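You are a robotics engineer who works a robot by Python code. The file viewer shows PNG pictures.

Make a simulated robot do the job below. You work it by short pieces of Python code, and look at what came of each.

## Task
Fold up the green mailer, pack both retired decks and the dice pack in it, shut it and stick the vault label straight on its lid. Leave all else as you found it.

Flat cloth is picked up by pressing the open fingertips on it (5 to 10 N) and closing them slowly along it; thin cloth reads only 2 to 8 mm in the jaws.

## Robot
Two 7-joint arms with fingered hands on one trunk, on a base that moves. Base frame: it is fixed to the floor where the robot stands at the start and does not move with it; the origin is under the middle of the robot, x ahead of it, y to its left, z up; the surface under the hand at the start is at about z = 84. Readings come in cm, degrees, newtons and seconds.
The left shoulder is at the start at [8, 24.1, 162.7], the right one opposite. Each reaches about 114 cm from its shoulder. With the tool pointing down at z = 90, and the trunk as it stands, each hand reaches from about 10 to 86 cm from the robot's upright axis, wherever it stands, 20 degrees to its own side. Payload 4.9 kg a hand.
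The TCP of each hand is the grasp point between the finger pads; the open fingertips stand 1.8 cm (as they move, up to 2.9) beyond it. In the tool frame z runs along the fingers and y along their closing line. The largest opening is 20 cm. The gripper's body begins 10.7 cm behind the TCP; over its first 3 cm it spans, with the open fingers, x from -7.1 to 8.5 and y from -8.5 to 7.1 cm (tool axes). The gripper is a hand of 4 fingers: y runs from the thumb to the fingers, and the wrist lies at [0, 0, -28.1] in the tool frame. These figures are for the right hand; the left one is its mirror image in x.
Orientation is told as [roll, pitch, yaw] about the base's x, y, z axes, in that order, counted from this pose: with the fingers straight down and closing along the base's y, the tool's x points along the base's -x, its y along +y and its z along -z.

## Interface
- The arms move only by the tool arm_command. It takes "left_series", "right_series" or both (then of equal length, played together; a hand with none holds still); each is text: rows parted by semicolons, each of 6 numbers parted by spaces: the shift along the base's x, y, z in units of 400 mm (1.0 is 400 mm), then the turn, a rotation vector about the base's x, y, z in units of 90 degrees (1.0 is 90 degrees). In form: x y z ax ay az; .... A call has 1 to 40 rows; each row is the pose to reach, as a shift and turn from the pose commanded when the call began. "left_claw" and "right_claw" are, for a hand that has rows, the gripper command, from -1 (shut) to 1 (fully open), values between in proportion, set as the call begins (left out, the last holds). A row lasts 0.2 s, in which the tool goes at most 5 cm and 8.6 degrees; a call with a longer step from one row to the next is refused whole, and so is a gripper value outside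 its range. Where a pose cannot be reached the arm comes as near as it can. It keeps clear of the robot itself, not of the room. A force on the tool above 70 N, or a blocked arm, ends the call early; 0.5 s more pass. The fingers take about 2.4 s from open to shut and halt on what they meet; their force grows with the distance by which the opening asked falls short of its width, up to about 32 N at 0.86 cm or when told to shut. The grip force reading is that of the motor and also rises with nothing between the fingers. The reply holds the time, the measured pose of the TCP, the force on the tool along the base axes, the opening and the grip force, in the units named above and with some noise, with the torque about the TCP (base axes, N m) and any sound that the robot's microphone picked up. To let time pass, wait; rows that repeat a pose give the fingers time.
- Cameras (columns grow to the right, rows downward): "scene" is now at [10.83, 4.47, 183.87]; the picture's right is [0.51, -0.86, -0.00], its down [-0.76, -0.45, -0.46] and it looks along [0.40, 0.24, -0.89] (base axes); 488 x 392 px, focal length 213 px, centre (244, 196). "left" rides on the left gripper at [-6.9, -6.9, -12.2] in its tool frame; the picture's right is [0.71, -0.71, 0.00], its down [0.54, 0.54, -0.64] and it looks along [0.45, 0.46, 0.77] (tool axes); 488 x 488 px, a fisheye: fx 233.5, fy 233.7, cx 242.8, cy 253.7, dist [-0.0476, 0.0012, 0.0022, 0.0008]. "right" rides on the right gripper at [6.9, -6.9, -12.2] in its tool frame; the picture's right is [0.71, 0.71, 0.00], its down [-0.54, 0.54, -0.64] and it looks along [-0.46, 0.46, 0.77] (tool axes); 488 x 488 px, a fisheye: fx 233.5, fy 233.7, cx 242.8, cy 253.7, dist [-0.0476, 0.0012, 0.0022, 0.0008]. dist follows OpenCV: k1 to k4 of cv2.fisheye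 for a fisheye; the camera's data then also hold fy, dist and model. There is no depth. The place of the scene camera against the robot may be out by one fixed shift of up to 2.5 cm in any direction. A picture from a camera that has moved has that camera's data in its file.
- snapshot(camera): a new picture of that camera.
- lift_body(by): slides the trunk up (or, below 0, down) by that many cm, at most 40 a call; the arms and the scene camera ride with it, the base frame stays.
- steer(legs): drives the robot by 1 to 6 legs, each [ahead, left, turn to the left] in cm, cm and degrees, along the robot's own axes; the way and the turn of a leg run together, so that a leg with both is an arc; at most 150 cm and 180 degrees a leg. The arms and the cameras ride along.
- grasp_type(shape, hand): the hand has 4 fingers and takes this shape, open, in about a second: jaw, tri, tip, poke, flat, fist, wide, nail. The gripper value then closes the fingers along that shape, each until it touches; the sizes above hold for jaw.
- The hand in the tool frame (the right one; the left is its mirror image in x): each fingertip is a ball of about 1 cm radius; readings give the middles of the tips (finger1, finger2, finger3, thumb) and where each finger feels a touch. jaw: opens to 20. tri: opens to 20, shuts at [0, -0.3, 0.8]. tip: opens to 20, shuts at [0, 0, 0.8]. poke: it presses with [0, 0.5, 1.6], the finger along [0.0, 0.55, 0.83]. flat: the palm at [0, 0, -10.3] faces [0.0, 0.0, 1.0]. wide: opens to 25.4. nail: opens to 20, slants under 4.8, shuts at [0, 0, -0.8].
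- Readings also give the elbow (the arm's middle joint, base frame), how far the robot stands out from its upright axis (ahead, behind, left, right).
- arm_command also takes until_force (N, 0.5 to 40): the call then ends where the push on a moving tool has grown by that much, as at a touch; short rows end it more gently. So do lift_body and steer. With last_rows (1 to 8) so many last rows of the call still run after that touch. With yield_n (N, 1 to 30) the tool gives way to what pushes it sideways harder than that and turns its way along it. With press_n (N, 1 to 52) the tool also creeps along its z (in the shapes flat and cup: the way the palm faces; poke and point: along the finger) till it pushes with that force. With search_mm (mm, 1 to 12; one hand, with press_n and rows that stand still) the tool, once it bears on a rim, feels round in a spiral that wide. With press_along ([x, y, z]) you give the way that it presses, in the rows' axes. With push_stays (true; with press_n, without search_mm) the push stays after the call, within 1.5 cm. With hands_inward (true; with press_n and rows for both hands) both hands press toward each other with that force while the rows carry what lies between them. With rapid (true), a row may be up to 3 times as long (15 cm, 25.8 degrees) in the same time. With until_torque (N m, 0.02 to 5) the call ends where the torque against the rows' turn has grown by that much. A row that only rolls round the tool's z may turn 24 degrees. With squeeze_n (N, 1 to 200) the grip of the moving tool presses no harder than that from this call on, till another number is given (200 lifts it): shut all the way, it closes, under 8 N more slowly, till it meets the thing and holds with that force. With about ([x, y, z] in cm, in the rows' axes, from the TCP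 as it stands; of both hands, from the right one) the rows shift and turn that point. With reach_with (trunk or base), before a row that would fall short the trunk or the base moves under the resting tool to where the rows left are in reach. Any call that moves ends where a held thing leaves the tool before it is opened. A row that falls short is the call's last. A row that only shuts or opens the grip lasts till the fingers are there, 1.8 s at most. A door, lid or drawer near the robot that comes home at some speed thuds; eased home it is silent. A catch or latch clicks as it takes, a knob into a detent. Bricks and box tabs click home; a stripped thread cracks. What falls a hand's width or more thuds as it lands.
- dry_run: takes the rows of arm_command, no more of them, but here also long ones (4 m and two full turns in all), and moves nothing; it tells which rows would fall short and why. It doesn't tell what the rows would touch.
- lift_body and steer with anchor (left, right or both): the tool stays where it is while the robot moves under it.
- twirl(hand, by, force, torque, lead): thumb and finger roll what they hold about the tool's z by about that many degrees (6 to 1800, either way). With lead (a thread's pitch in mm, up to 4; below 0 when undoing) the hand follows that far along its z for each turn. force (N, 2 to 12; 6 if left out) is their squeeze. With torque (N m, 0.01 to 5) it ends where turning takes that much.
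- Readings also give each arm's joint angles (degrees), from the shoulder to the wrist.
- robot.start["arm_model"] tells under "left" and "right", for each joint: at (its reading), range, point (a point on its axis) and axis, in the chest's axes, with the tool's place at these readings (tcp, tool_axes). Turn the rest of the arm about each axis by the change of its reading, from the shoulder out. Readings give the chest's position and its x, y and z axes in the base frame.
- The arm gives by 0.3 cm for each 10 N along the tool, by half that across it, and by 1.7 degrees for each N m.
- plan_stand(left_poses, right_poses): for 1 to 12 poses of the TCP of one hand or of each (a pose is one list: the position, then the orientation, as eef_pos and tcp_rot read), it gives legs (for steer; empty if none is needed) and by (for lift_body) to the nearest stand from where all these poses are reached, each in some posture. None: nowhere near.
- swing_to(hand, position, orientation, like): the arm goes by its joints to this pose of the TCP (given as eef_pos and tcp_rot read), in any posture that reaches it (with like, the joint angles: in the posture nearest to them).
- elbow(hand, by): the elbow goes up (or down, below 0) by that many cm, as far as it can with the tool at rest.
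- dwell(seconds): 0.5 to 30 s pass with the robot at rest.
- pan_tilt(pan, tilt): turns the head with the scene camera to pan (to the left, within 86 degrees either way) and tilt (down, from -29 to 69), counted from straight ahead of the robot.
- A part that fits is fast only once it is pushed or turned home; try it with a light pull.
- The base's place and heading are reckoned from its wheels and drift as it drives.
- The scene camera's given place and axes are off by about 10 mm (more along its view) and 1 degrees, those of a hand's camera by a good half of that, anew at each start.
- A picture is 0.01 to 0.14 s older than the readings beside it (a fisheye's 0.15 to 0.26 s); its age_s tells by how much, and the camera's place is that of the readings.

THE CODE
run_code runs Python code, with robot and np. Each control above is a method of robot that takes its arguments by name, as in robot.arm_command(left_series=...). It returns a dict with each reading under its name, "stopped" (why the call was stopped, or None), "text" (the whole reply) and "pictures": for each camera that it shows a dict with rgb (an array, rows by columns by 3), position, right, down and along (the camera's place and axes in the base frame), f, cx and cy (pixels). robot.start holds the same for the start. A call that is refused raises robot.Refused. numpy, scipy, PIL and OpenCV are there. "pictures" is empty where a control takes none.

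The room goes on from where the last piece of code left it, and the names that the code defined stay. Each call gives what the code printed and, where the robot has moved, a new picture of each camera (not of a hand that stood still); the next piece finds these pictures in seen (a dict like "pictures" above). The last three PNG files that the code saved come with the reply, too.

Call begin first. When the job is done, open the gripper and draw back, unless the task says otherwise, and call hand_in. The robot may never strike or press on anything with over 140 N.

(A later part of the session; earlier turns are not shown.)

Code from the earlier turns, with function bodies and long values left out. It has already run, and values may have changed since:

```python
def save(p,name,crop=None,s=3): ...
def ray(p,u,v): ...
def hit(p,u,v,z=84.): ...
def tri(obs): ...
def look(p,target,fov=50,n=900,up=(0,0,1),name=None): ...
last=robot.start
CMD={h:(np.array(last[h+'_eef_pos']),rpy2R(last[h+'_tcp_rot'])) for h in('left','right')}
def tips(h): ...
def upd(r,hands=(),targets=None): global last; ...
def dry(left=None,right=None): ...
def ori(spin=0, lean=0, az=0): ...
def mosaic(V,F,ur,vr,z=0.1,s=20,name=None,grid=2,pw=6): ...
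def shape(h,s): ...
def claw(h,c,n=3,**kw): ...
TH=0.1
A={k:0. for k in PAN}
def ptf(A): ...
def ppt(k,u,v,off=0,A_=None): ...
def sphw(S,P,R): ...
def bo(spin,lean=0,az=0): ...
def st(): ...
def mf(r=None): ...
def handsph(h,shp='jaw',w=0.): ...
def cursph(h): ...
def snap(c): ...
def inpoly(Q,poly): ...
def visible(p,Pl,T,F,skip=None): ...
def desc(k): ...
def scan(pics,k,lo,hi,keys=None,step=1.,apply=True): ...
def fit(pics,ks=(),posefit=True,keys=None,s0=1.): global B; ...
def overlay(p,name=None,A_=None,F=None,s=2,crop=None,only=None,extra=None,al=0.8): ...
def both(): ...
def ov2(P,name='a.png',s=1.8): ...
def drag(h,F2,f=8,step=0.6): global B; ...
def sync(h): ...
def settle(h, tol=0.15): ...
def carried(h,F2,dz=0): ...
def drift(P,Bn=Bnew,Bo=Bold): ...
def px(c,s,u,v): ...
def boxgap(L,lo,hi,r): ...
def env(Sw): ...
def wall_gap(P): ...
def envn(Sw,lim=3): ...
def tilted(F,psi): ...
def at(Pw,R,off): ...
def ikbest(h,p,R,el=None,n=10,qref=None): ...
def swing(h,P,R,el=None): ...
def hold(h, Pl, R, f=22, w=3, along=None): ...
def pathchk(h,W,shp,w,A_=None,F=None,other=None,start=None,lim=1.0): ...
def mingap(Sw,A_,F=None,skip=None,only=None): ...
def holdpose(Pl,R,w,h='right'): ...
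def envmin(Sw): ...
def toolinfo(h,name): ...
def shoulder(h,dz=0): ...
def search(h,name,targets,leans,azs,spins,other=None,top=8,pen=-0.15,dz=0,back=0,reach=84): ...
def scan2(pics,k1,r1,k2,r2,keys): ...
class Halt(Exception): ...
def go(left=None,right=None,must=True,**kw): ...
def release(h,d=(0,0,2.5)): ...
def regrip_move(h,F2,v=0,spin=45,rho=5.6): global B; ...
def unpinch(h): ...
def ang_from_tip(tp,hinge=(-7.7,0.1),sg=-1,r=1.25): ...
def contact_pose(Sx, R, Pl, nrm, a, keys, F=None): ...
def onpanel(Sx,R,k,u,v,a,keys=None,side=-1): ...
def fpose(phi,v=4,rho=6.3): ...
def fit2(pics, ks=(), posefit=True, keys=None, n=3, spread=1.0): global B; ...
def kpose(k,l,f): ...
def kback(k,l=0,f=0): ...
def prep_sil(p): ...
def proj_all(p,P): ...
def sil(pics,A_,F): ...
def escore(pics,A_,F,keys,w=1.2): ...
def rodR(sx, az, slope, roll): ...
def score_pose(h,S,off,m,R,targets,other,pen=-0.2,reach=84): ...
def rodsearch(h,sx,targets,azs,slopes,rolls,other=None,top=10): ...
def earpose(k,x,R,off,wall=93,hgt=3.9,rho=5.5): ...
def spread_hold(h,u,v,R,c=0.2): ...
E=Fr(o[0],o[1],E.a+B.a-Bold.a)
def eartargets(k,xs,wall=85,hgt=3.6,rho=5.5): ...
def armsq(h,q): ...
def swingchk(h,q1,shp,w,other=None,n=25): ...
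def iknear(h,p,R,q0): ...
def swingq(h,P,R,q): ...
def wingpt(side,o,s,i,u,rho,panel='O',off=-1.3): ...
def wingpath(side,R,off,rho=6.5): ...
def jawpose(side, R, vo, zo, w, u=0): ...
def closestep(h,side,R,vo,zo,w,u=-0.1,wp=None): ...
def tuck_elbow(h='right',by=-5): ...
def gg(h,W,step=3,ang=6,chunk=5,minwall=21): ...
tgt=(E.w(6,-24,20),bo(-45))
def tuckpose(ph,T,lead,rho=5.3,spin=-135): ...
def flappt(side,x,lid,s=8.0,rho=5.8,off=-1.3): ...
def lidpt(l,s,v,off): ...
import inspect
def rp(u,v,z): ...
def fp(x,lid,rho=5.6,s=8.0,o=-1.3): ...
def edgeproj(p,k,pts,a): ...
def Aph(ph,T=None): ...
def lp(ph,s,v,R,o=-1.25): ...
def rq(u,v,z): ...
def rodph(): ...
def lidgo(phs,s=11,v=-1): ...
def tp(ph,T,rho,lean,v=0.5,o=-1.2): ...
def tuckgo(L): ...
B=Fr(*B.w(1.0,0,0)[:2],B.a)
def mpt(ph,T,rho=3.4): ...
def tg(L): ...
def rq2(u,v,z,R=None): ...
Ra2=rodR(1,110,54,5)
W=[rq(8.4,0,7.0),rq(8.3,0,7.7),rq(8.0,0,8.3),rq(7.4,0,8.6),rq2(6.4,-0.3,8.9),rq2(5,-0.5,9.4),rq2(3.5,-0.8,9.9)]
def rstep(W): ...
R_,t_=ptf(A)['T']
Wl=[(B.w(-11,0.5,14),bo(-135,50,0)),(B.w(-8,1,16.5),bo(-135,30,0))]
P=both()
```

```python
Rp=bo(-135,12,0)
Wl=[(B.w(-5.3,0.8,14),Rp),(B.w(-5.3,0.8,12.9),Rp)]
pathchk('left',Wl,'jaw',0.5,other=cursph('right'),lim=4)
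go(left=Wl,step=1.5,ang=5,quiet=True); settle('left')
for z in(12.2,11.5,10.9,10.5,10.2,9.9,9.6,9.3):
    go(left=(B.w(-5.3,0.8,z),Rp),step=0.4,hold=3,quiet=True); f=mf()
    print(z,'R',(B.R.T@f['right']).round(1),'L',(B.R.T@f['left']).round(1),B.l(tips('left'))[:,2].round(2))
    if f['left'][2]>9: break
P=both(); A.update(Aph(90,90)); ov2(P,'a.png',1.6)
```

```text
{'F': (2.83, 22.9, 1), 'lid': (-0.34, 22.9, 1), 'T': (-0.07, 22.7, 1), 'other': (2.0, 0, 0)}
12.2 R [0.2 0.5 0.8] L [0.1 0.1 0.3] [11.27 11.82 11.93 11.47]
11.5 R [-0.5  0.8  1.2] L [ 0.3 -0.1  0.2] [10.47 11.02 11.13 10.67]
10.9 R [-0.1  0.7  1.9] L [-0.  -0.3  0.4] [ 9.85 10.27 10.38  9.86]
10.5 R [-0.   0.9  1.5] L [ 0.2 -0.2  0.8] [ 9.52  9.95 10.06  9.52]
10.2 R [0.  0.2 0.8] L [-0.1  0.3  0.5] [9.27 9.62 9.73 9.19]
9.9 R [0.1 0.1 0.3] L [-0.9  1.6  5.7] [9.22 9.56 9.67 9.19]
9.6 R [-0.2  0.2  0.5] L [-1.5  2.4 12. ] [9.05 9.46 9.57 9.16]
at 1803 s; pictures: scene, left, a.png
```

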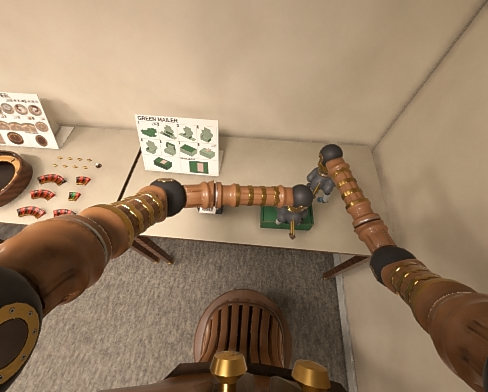

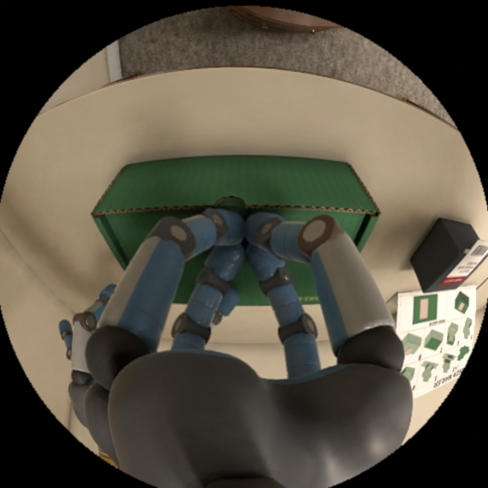

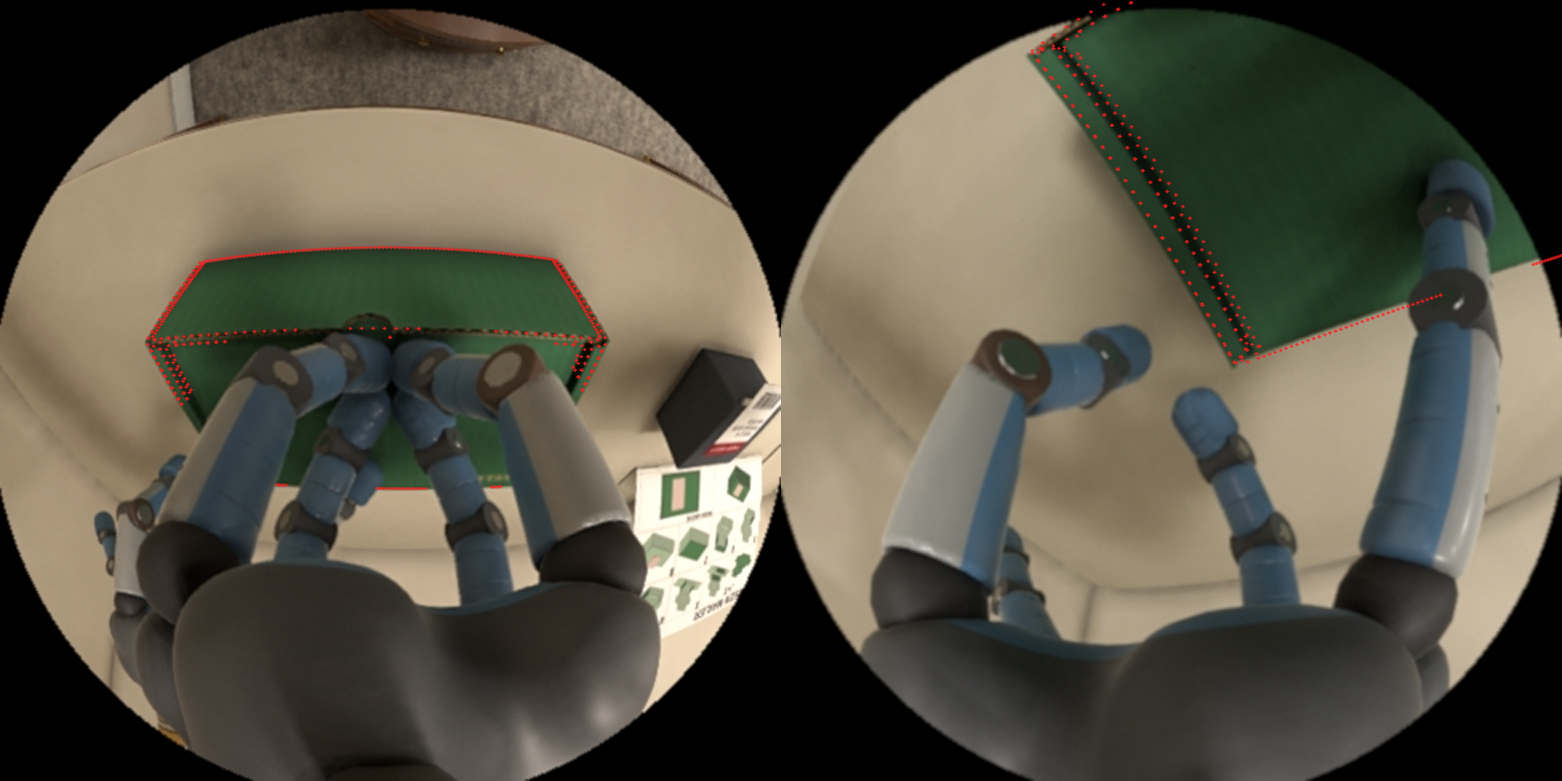

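```python
gg('right',[rq2(4,-1.5,13),rq2(6,-9,16)],step=1.5); print(mf())
for z in(10,10.3,10.6,11,12,14):
    go(left=(B.w(-5.3,0.8,z),Rp),step=0.3,hold=3,quiet=True,must=False); f=mf(); print(z,(B.R.T@f['left']).round(1) if f['left'] is not None else None,B.l(tips('left'))[:,2].round(2))
go(left=(B.w(-11,0.8,15),bo(-135,30,0)),step=2,ang=5,quiet=True); settle('left')
r=robot.dwell(seconds=4); upd(r)
P=both(); A.update(Aph(88,92)); fit2(P,('lid',),True,None,n=2); ov2(P,'a.png',1.6); print(A['lid']+A['K']-90)
save(P[0],'z.png',(110,100,380,270),5)
```

```text
{'left': None, 'right': None}
10 [ 1.6 -1.4  5.7] [9.18 9.58 9.69 9.14]
10.3 [0.3 0.1 2.7] [9.33 9.73 9.84 9.23]
10.6 [0.5 0.3 0.2] [ 9.59  9.99 10.1   9.49]
11 [-0.1  0.   0.1] [10.   10.4  10.51  9.9 ]
12 [0.2 0.2 0.1] [11.13 11.53 11.64 11.03]
14 [-0.1  0.2  0.1] [13.17 13.57 13.68 13.07]
547 [55.4 10.6] 11.4 {'lid': 91.6}
537 [55.35 10.6 ] 11.4 {'lid': 92.6}
90.30000000000001
at 1821 s; pictures: scene, right, left, a.png, z.png
```

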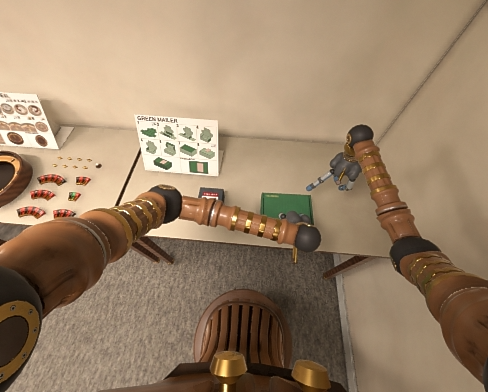

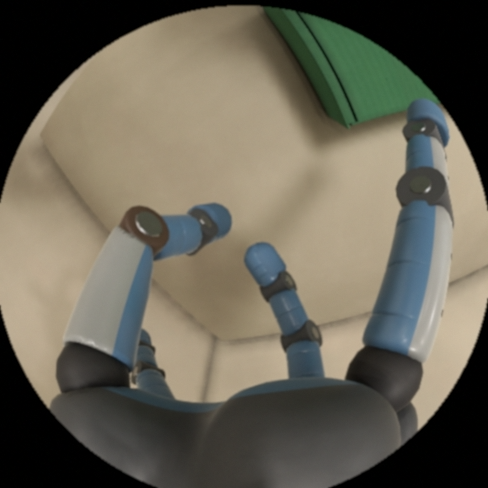

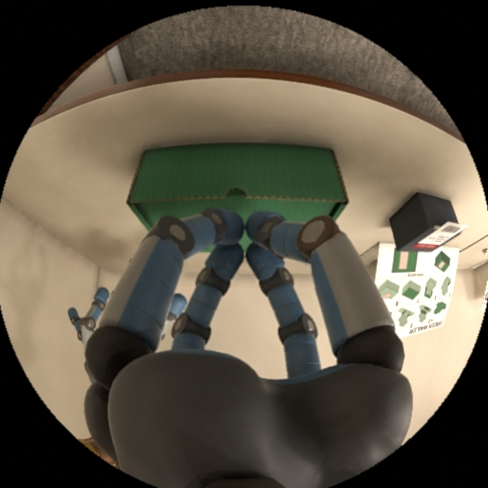

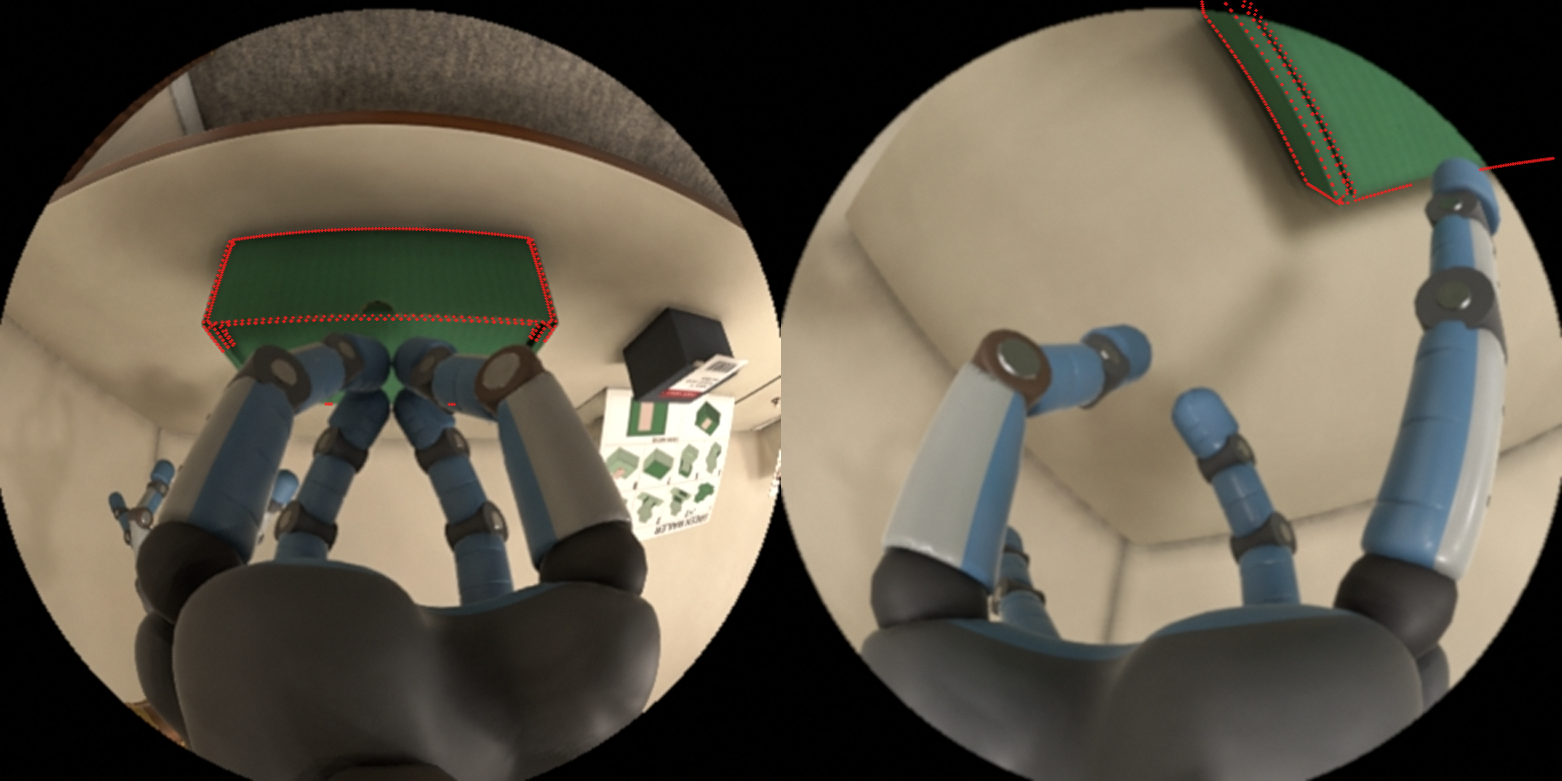

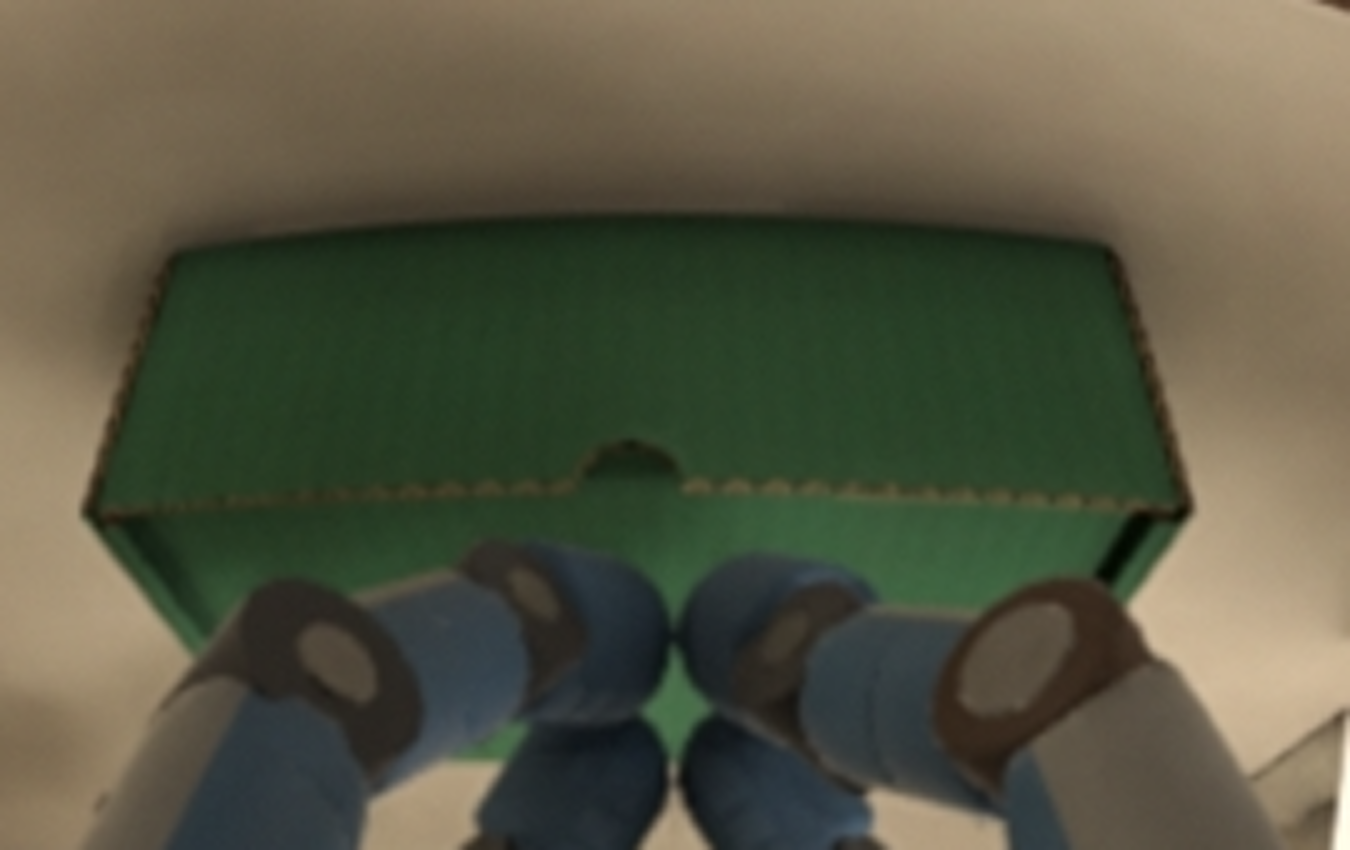

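```python
A.update(Aph(90,90))
gg('right',[(B.w(3,-27,20),Ra2)],step=2.5); shape('right','jaw'); claw('right',-0.7,14)
go(left=(B.w(0,0,15),bo(-135)),step=2.5,ang=6,quiet=True); claw('left',0.9,12); settle('left')
pL=snap('left'); mosaic([pL],B,(-10,10),(-14,14),8.15,36,'m.png',True); st()
```

```text
left B [ 0.08 -0.13 14.91] q [3.9, 49.8, -84.9, 73.5, 50.2, -83.1, 27.0] elbow [32.51, 44.59, 134.71] wall 90.8
right B [  3.06 -26.95  20.24] q [59.9, 29.0, -64.3, 93.4, 19.0, -106.8, -11.1] elbow [23.58, -22.39, 124.99] wall 26.4
at 1837 s; pictures: scene, right, left, m.png
```

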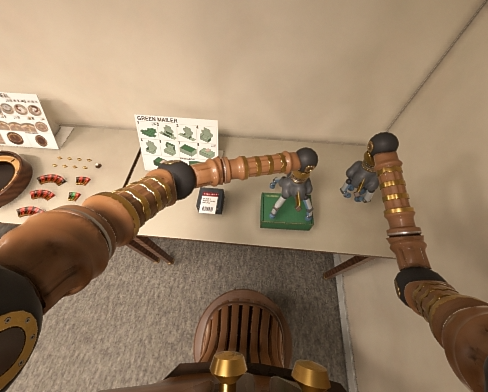

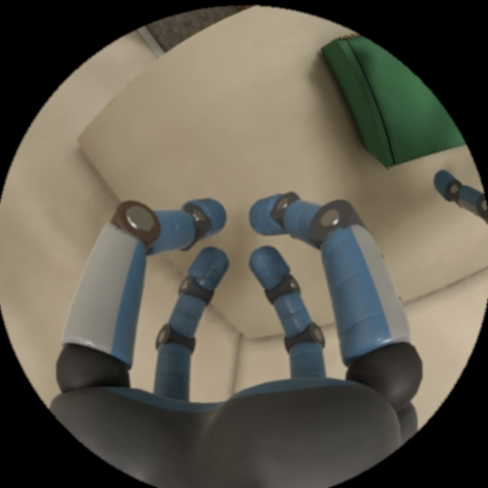

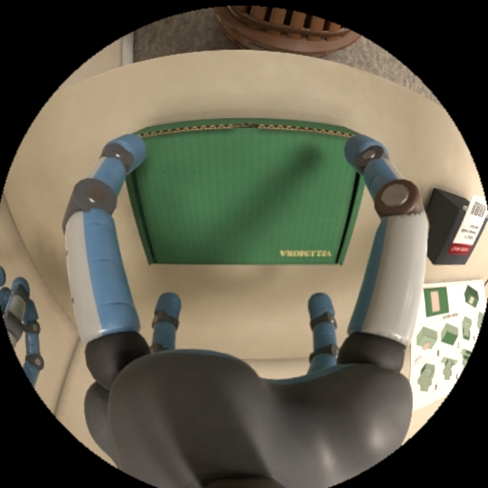

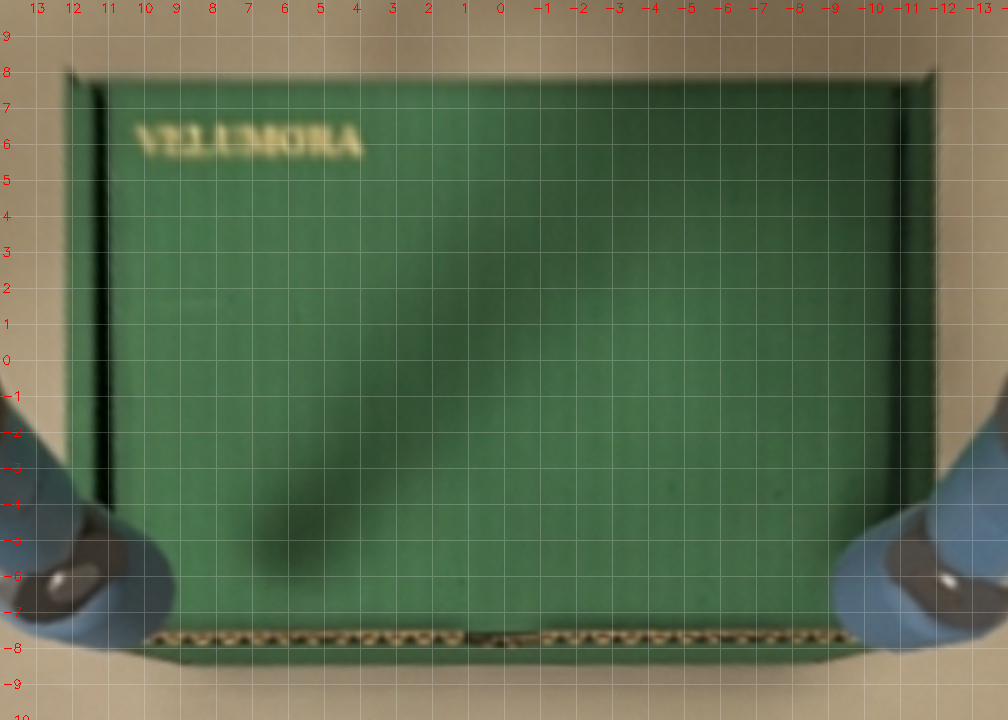

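```python
def eo(spin,lean=0,az=0): return ori(spin+E.a,lean,az+E.a)
claw('left',0.3,6)
W=[(E.w(16,25,19),eo(-135)),(E.w(15,44.8,17),eo(-135))]
pathchk('left',W,'jaw',13,lim=5); dry(left=W)
```

```text
{'lid': (4.89, 22.9, 0)}
every row is in reach
left fingertips at the last pose, as now bent (base frame): [[43.0, 41.3, 100.2], [53.4, 43.1, 100.2], [51.6, 53.6, 100.2], [41.2, 51.8, 100.2]]
at 1840 s; pictures: scene, left
```

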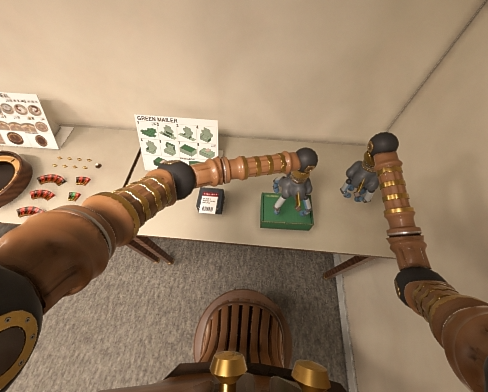

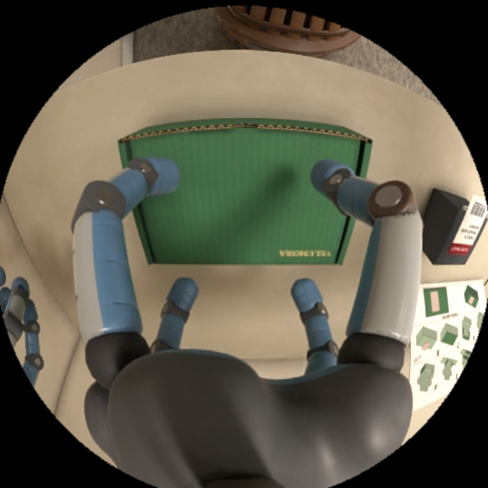

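```python
go(left=W,step=3,ang=6,quiet=True); claw('left',0.9,6); settle('left'); st()
V1=snap('left'); mosaic([V1],E,(8,28),(35,55),7.55,40,'m.png',1)
save(V1,'a.png',None,2)
```

```text
left B [-0.73 37.72 17.09] q [60.2, 52.7, -106.7, 103.4, 49.9, -85.1, 6.3] elbow [13.77, 72.03, 135.44] wall 121.1
right B [  3.   -26.8   20.31] q [59.9, 29.0, -64.3, 93.2, 19.1, -106.6, -11.2] elbow [23.59, -22.35, 125.09] wall 26.5
at 1847 s; pictures: scene, left, m.png, a.png
```

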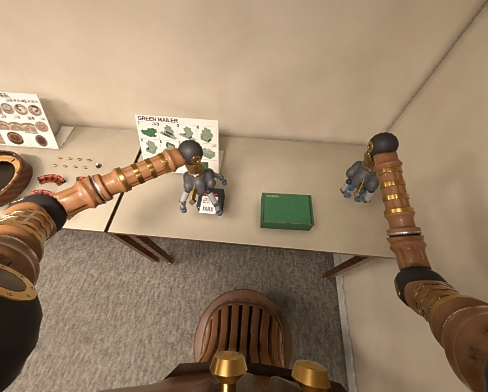

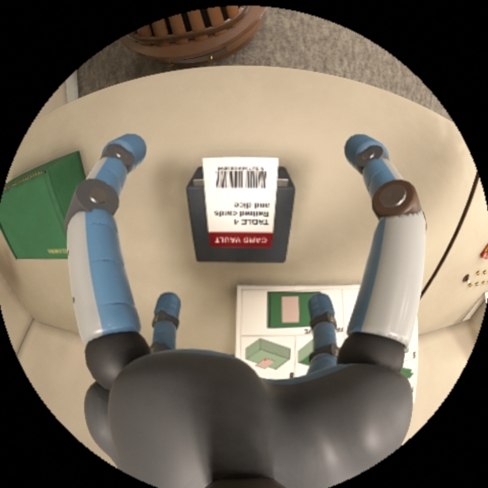

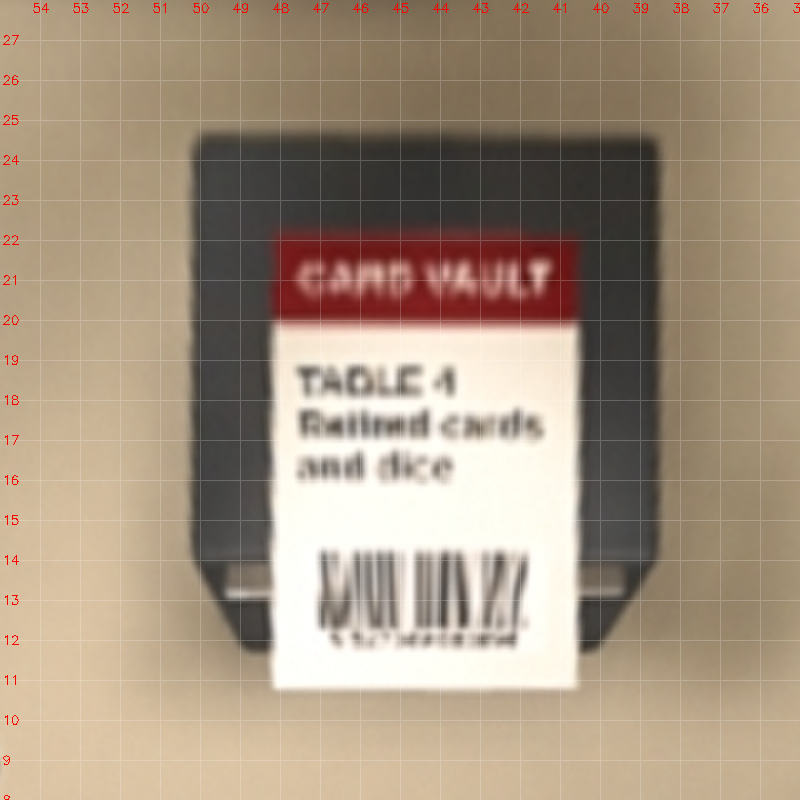

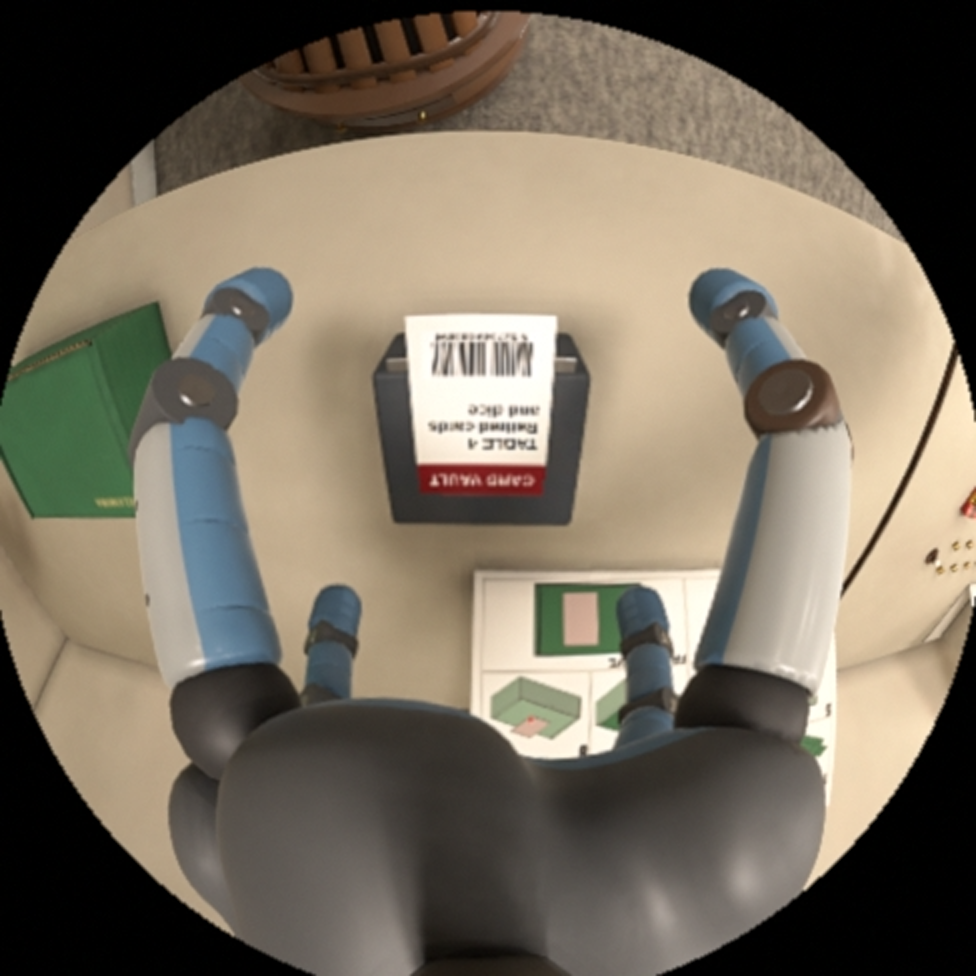

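```python
W=[(E.w(24,54,21),eo(-135,35,0))]
pathchk('left',W,'jaw',19,lim=8); dry(left=W)
go(left=W,step=3,ang=6,quiet=True); settle('left')
V2=snap('left'); save(V2,'a.png',None,2)
```

```text
{'disp': (7.0, 22.9, 0)}
every row is in reach
left fingertips at the last pose, as now bent (base frame): [[50.3, 49.8, 100.1], [62.3, 51.9, 108.5], [59.8, 66.5, 108.6], [47.7, 64.4, 100.1]]
at 1850 s; pictures: scene, left, a.png
```

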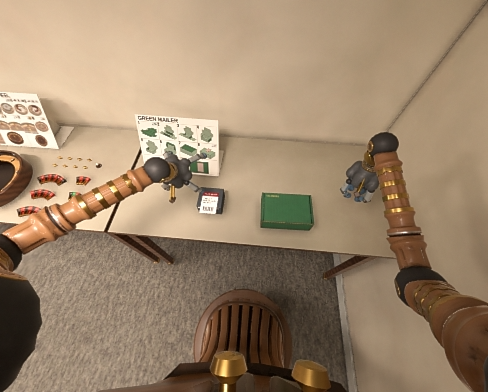

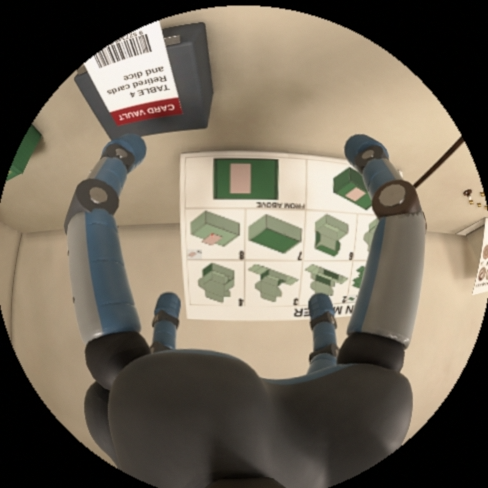

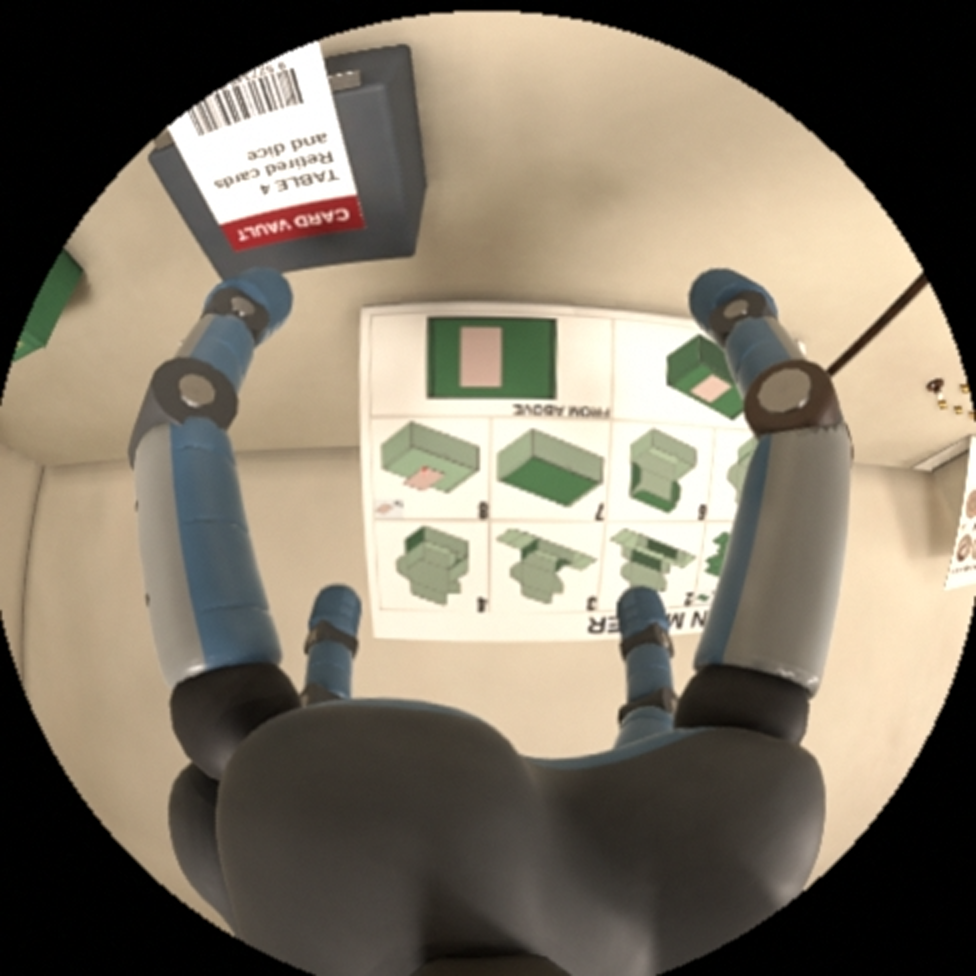

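```python
tgt=V2['position']+30*ray(V2,(248,200))[1] if isinstance(ray(V2,(248,200)),tuple) else V2['position']+30*ray(V2,(248,200))
Lk=look(V2,tgt,fov=40,n=1100,name='a.png')
tgt2=V2['position']+30*(ray(V2,(246,180))[1] if isinstance(ray(V2,(246,180)),tuple) else ray(V2,(246,180)))
Lk2=look(V2,tgt2,fov=20,n=1000,name='b.png')
```

```text
Traceback (most recent call last):
  File "code229", line 1, in <module>
    tgt=V2['position']+30*ray(V2,(248,200))[1] if isinstance(ray(V2,(248,200)),tuple) else V2['position']+30*ray(V2,(248,200))
                                                             ~~~^^^^^^^^^^^^^^
TypeError: ray() missing 1 required positional argument: 'v'
at 1850 s; pictures: none, as the robot has not moved
```

```python
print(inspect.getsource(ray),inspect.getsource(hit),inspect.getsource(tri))
d=ray(V2,248,215); d=d[1] if isinstance(d,tuple) else d
Lk=look(V2,V2['position']+30*d,fov=40,n=1100,name='a.png')
d=ray(V2,246,180); d=d[1] if isinstance(d,tuple) else d
Lk2=look(V2,V2['position']+30*d,fov=20,n=1000,name='b.png')
```

```text
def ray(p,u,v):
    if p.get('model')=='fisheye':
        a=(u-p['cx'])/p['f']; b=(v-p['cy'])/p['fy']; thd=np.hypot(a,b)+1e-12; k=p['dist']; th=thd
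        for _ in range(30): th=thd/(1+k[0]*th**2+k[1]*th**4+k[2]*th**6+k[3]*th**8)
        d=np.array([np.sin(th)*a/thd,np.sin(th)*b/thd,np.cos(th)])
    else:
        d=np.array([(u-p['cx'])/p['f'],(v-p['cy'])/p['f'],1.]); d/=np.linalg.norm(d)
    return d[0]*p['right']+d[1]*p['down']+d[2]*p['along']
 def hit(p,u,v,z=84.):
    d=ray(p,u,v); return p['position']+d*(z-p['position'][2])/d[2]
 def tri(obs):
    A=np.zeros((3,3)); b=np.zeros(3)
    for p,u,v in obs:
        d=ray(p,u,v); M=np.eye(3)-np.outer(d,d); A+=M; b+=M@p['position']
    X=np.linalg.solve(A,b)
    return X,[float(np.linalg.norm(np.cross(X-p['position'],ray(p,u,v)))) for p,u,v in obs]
at 1850 s; pictures: a.png, b.png
```

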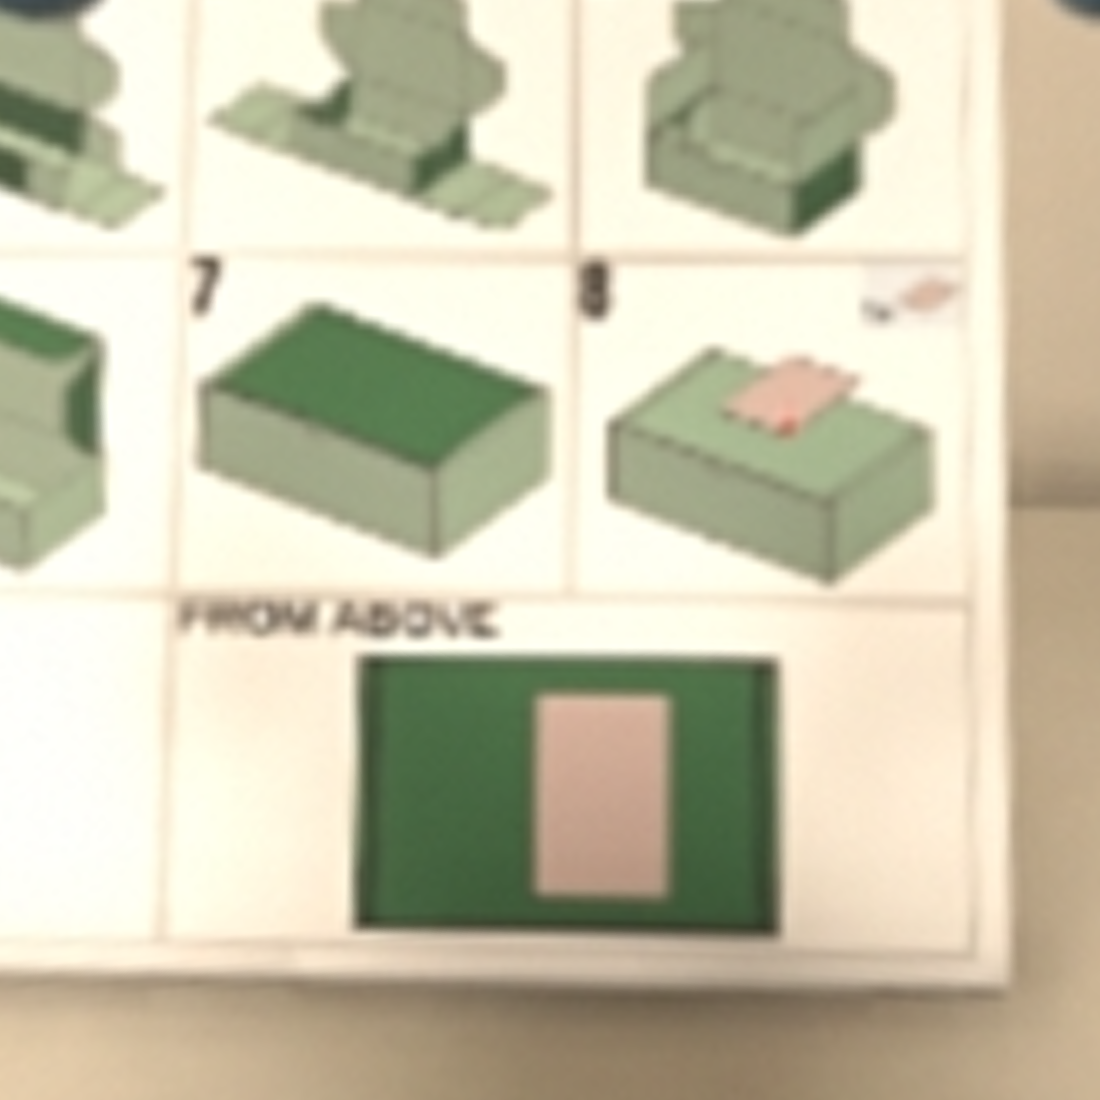

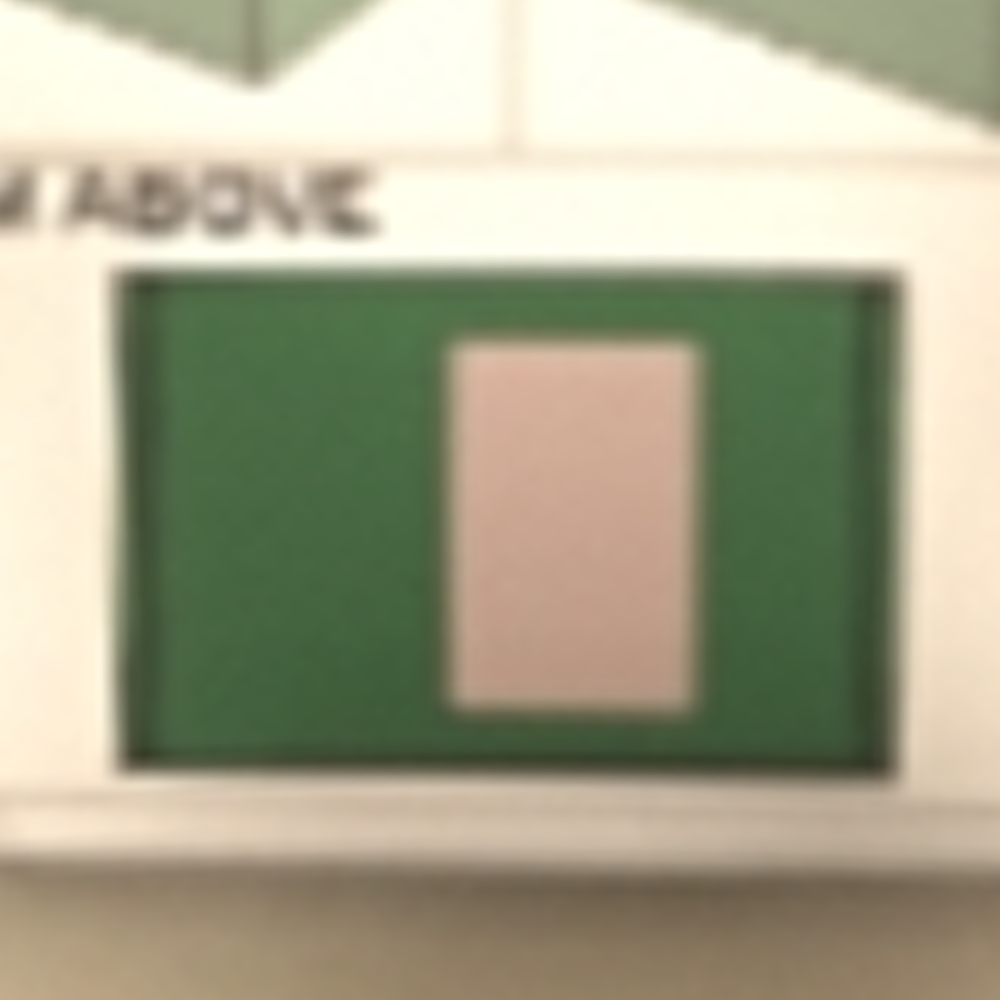

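```python
mosaic([V2],E,(8,28),(35,55),7.55,40,'m.png',1)
for sp in(-135,45):
    for Pw,lean,F_ in[(E.w(11.3,44.4,7.55),85,E),(E.w(6,44.4,7.8),85,E),(E.w(6,30,16),75,E),(B.w(-5,-2,13),63,B)]:
        R=ori(sp+F_.a,lean,F_.a); q0=np.array([0,40,-110,80,-10,-80,77 if sp<0 else -103.])
        q,err,pts=iknear('left',Pw,R,q0); Sw=sphw(handsph('left','jaw',3),Pw,R)
        print(sp,lean,q.round(),err,E.l(pts[3]).round(),{k:v for k,v in env(Sw).items() if v[0]<3},round(float(mingap(Sw,A).min()),1))
st()
```

```text
-135 85 [  81.   27. -146.   67.  -93.  -64.   94.] 6.75 [-29.  64.  38.] {'table': (1.2, 60.0), 'disp': (-1.2, 22.4)} 19.7
-135 85 [  72.   22. -146.   54.  -92.  -77.  101.] 12.61 [-28.  59.  37.] {'table': (2.3, 20.9), 'disp': (2.8, 32.9)} 20.9
-135 75 [  37.   43. -146.  101.  -42. -101.   74.] 4.38 [-11.  61.  44.] {} 9.1
-135 63 [  -4.   42. -114.   79.  -16.  -93.   74.] 0.0 [-6. 40. 45.] {} 1.2
45 85 [  80.   27. -146.   67.  -93.  -65.  -86.] 6.74 [-29.  64.  38.] {'table': (2.1, 0.9), 'disp': (-1.2, 2.5)} 19.7
45 85 [  72.   22. -146.   54.  -92.  -77.  -79.] 12.6 [-28.  59.  37.] {'table': (2.3, 0.9), 'disp': (2.8, 12.9)} 20.9
45 75 [  37.   43. -146.  101.  -42. -101. -106.] 4.37 [-11.  61.  44.] {} 9.1
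45 63 [  -4.   42. -114.   79.  -16.  -93. -106.] 0.0 [-6. 40. 45.] {} 1.2
left B [ 8.39 46.88 20.96] q [79.2, 53.6, -115.6, 111.5, 19.7, -60.0, 7.3] elbow [2.6, 75.64, 135.18] wall 126.6
right B [  3.   -26.76  20.32] q [59.8, 29.1, -64.2, 93.1, 19.1, -106.6, -11.2] elbow [23.45, -22.32, 125.41] wall 26.5
at 1850 s; pictures: m.png
```

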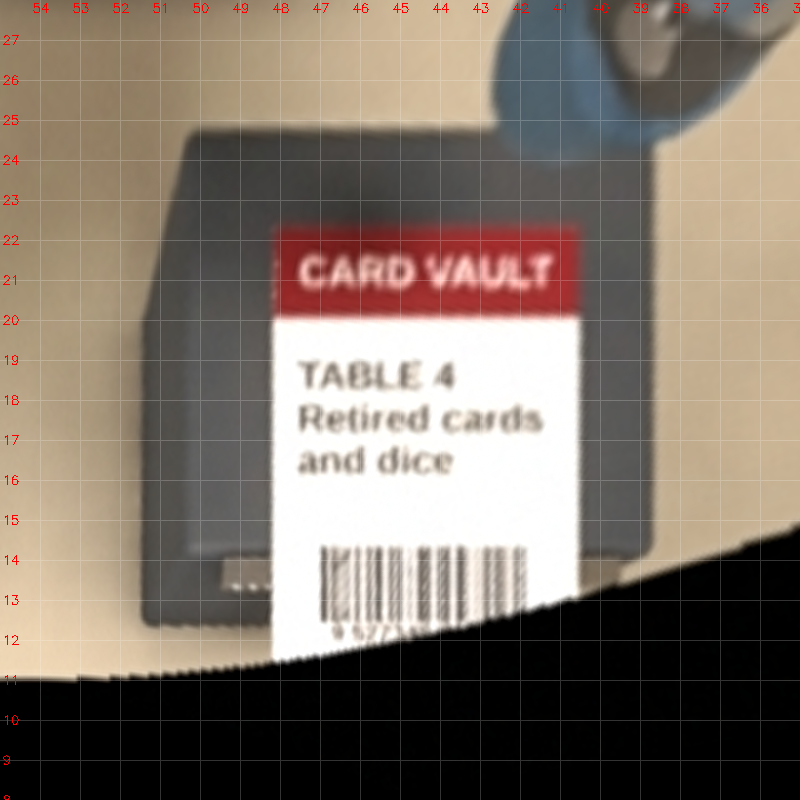

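```python
path=[(E.w(6,44.4,7.8),85,E),(E.w(11.3,44.4,7.55),85,E),(E.w(10,44.4,15),75,E),(E.w(10,25,17),68,E),(B.w(-5,-2,13),63,B)]
for b,dv,d in [(8,0,0),(14,0,0),(14,0,10),(20,0,10),(14,8,10),(20,0,20)]:
    for q00 in ([0,40,-110,80,-10,-80,-103.],[0,-10,0,90,0,0,0.]):
        out=[]; q0=np.array(q00,float)
        for Pw,lean,F_ in path[::-1]:
            R=ori(45+F_.a,lean,F_.a); q,err,pts=iknear('left',Pw+E.R@[b,-dv,d],R,q0); q0=q; out.append((q.round().astype(int).tolist(),err))
        print(b,dv,d,out[0],out[2],out[4])
```

```text
8 0 0 ([-5, 45, -111, 72, -14, -84, -107], 0.0) ([81, 43, -146, 98, -63, -58, -112], 0.18) ([83, 29, -146, 71, -92, -61, -88], 3.77)
8 0 0 ([-46, 9, -10, 72, 118, 58, 38], 0.02) ([-41, -25, 19, 98, 100, 21, 50], 0.02) ([-66, -26, 24, 78, 70, 46, 92], 0.0)
14 0 0 ([-6, 48, -109, 65, -12, -77, -108], 0.0) ([51, 57, -146, 93, -45, -74, -95], 0.01) ([58, 40, -146, 73, -69, -73, -87], 0.01)
14 0 0 ([-51, 14, 2, 65, 116, 51, 36], 0.02) ([-38, -18, 23, 93, 106, 15, 40], 0.02) ([-78, -23, 37, 73, 71, 43, 93], 0.01)
14 0 10 ([1, 53, -108, 82, -9, -86, -115], 0.0) ([49, 68, -146, 109, -37, -81, -98], 0.01) ([69, 47, -146, 94, -68, -70, -101], 0.02)
14 0 10 ([84, -61, -64, 82, 37, 2, 38], 0.01) ([84, -40, -45, 109, 52, -39, 47], 0.01) ([90, -41, -36, 94, 83, -51, 12], 0.0)
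20 0 10 ([-1, 55, -106, 75, -7, -79, -116], 0.0) ([45, 70, -142, 103, -33, -76, -96], 0.01) ([47, 56, -146, 88, -52, -80, -90], 0.0)
20 0 10 ([-47, 18, 3, 75, 126, 53, 19], 0.02) ([-41, -13, 30, 103, 152, 21, -9], 0.01) ([25, -14, -20, 88, 157, -11, -27], 0.01)
14 8 10 ([-13, 54, -102, 70, -5, -84, -114], 0.0) ([34, 68, -144, 107, -28, -90, -96], 0.01) ([43, 51, -146, 92, -51, -89, -97], 0.01)
14 8 10 ([-61, 21, 10, 70, 119, 59, 26], 0.02) ([-51, -18, 24, 107, 127, 33, 19], 0.0) ([-66, -22, 26, 92, 86, 40, 67], 0.0)
20 0 20 ([3, 61, -103, 87, -2, -87, -122], 0.0) ([51, 76, -136, 116, -28, -76, -106], 0.01) ([49, 66, -145, 105, -46, -84, -97], 0.0)
20 0 20 ([-45, 19, 1, 87, 133, 63, 7], 0.02) ([-49, -13, 39, 116, 163, 34, -20], 0.04) ([-17, -17, 10, 105, 116, 9, 22], 0.02)
at 1850 s; pictures: none, as the robot has not moved
```

```python
for b,dv,d in [(0,0,0),(10,0,0),(12,0,8),(16,0,8)]:
    print(b,dv,d); q0=np.array([0,-10,0,90,90,20,40.])
    for Pw,lean,F_ in path:
        R=ori(45+F_.a,lean,F_.a); sh=E.R@[b,-dv,d]
        q,err,pts=iknear('left',Pw+sh,R,q0); q0=q; print('    ',q.round().astype(int).tolist(),err,'elbow',E.l(pts[3]-sh).round())
print(E.l(np.array(last['chest position'])), last['text'])
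```

```text
0 0 0
     [-42, -30, 9, 82, 56, 44, 97] 0.02 elbow [-48.  60.  39.]
     [-45, -25, 14, 79, 54, 40, 99] 0.0 elbow [-45.  58.  37.]
     [-38, -34, 11, 103, 90, 26, 60] 0.03 elbow [-51.  61.  40.]
     [-42, -21, -5, 104, 112, 48, 33] 0.01 elbow [-44.  55.  36.]
     [-51, 4, -12, 79, 117, 65, 40] 0.01 elbow [-31.  41.  35.]
10 0 0
     [-45, -21, 20, 76, 51, 35, 100] 0.03 elbow [-52.  57.  36.]
     [-49, -15, 28, 71, 44, 32, 105] 0.01 elbow [-48.  54.  35.]
     [-54, -25, 27, 96, 103, 26, 51] 0.05 elbow [-52.  61.  38.]
     [-61, -13, 18, 97, 121, 45, 29] 0.01 elbow [-46.  53.  35.]
     [-65, 11, 15, 70, 114, 53, 35] 0.01 elbow [-38.  36.  36.]
12 0 8
     [-38, -24, 17, 92, 61, 25, 86] 0.03 elbow [-57.  57.  29.]
     [-40, -18, 23, 86, 57, 22, 89] 0.0 elbow [-53.  54.  28.]
     [-67, -30, 36, 108, 124, 34, 35] 0.04 elbow [-51.  66.  31.]
     [-73, -13, 31, 107, 131, 52, 17] 0.01 elbow [-46.  54.  27.]
     [-74, 12, 28, 82, 120, 55, 21] 0.01 elbow [-41.  35.  28.]
16 0 8
     [-39, -19, 21, 88, 58, 22, 88] 0.04 elbow [-58.  55.  28.]
     [-43, -13, 29, 82, 51, 19, 93] 0.01 elbow [-54.  53.  27.]
     [-77, -28, 45, 104, 127, 34, 34] 0.04 elbow [-52.  66.  31.]
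     [-82, -9, 44, 103, 134, 49, 14] 0.01 elbow [-48.  51.  27.]
     [-78, 17, 40, 77, 117, 48, 17] 0.01 elbow [-45.  31.  30.]
[-42.11  22.95  79.46] t: 1850.2
left_eef_pos: [54.4, 58.22, 104.96]
left_tcp_rot: [26.2, 23.8, -119.6]
left_ft_force: [0.6, -0.5, 0.4]
left_mean force: [0.46, 0.0, -0.08]
left_torque: [0.0, -0.02, 0.02]
left_gripper_width: 19.07
left_finger_force: 0.0
left_shape: jaw
left_fingertips: [[-10.6, 0.02, 0.82], [0.03, 10.51, 0.87], [10.47, 0.0, 0.75], [0.0, -10.52, 0.78]]
left_joint angles: [79.2, 53.6, -115.6, 111.5, 19.7, -60.0, 7.3]
left_elbow: [2.6, 75.64, 135.18]
right_eef_pos: [63.61, -15.04, 104.32]
right_tcp_rot: [-3.3, -7.1, -62.7]
right_ft_force: [-0.2, -0.3, 0.2]
right_mean force: [0.34, -0.14, 0.39]
right_torque: [0.0, 0.03, -0.02]
right_gripper_width: 2.96
right_finger_force: 0.1
right_shape: jaw
right_fingertips: [[2.39, 0.13, 0.77], [0.04, 2.51, 0.73], [-2.53, -0.03, 0.83], [0.01, -2.41, 0.77]]
right_joint angles: [59.8, 29.1, -64.2, 93.1, 19.1, -106.6, -11.2]
right_elbow: [23.45, -22.32, 125.41]
left joints allow a turn about the tool's z of: [240.0, -210.0]
trunk travel left (down, up): [-65.2, 18.8]
robot x, y, heading: [-6.25, 16.09, 9.2]
stands out: [74.8, 30.0, 67.0, 50.1]
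chest position: [-5.26, 15.89, 163.46]
chest axes: [[0.9867, 0.1623, -0.0035], [-0.1623, 0.9867, -0.0003], [0.0034, 0.0009, 1.0]]
head pan, tilt: [4.9, 59.9]
stops so far: 1
at 1850 s; pictures: none, as the robot has not moved
```

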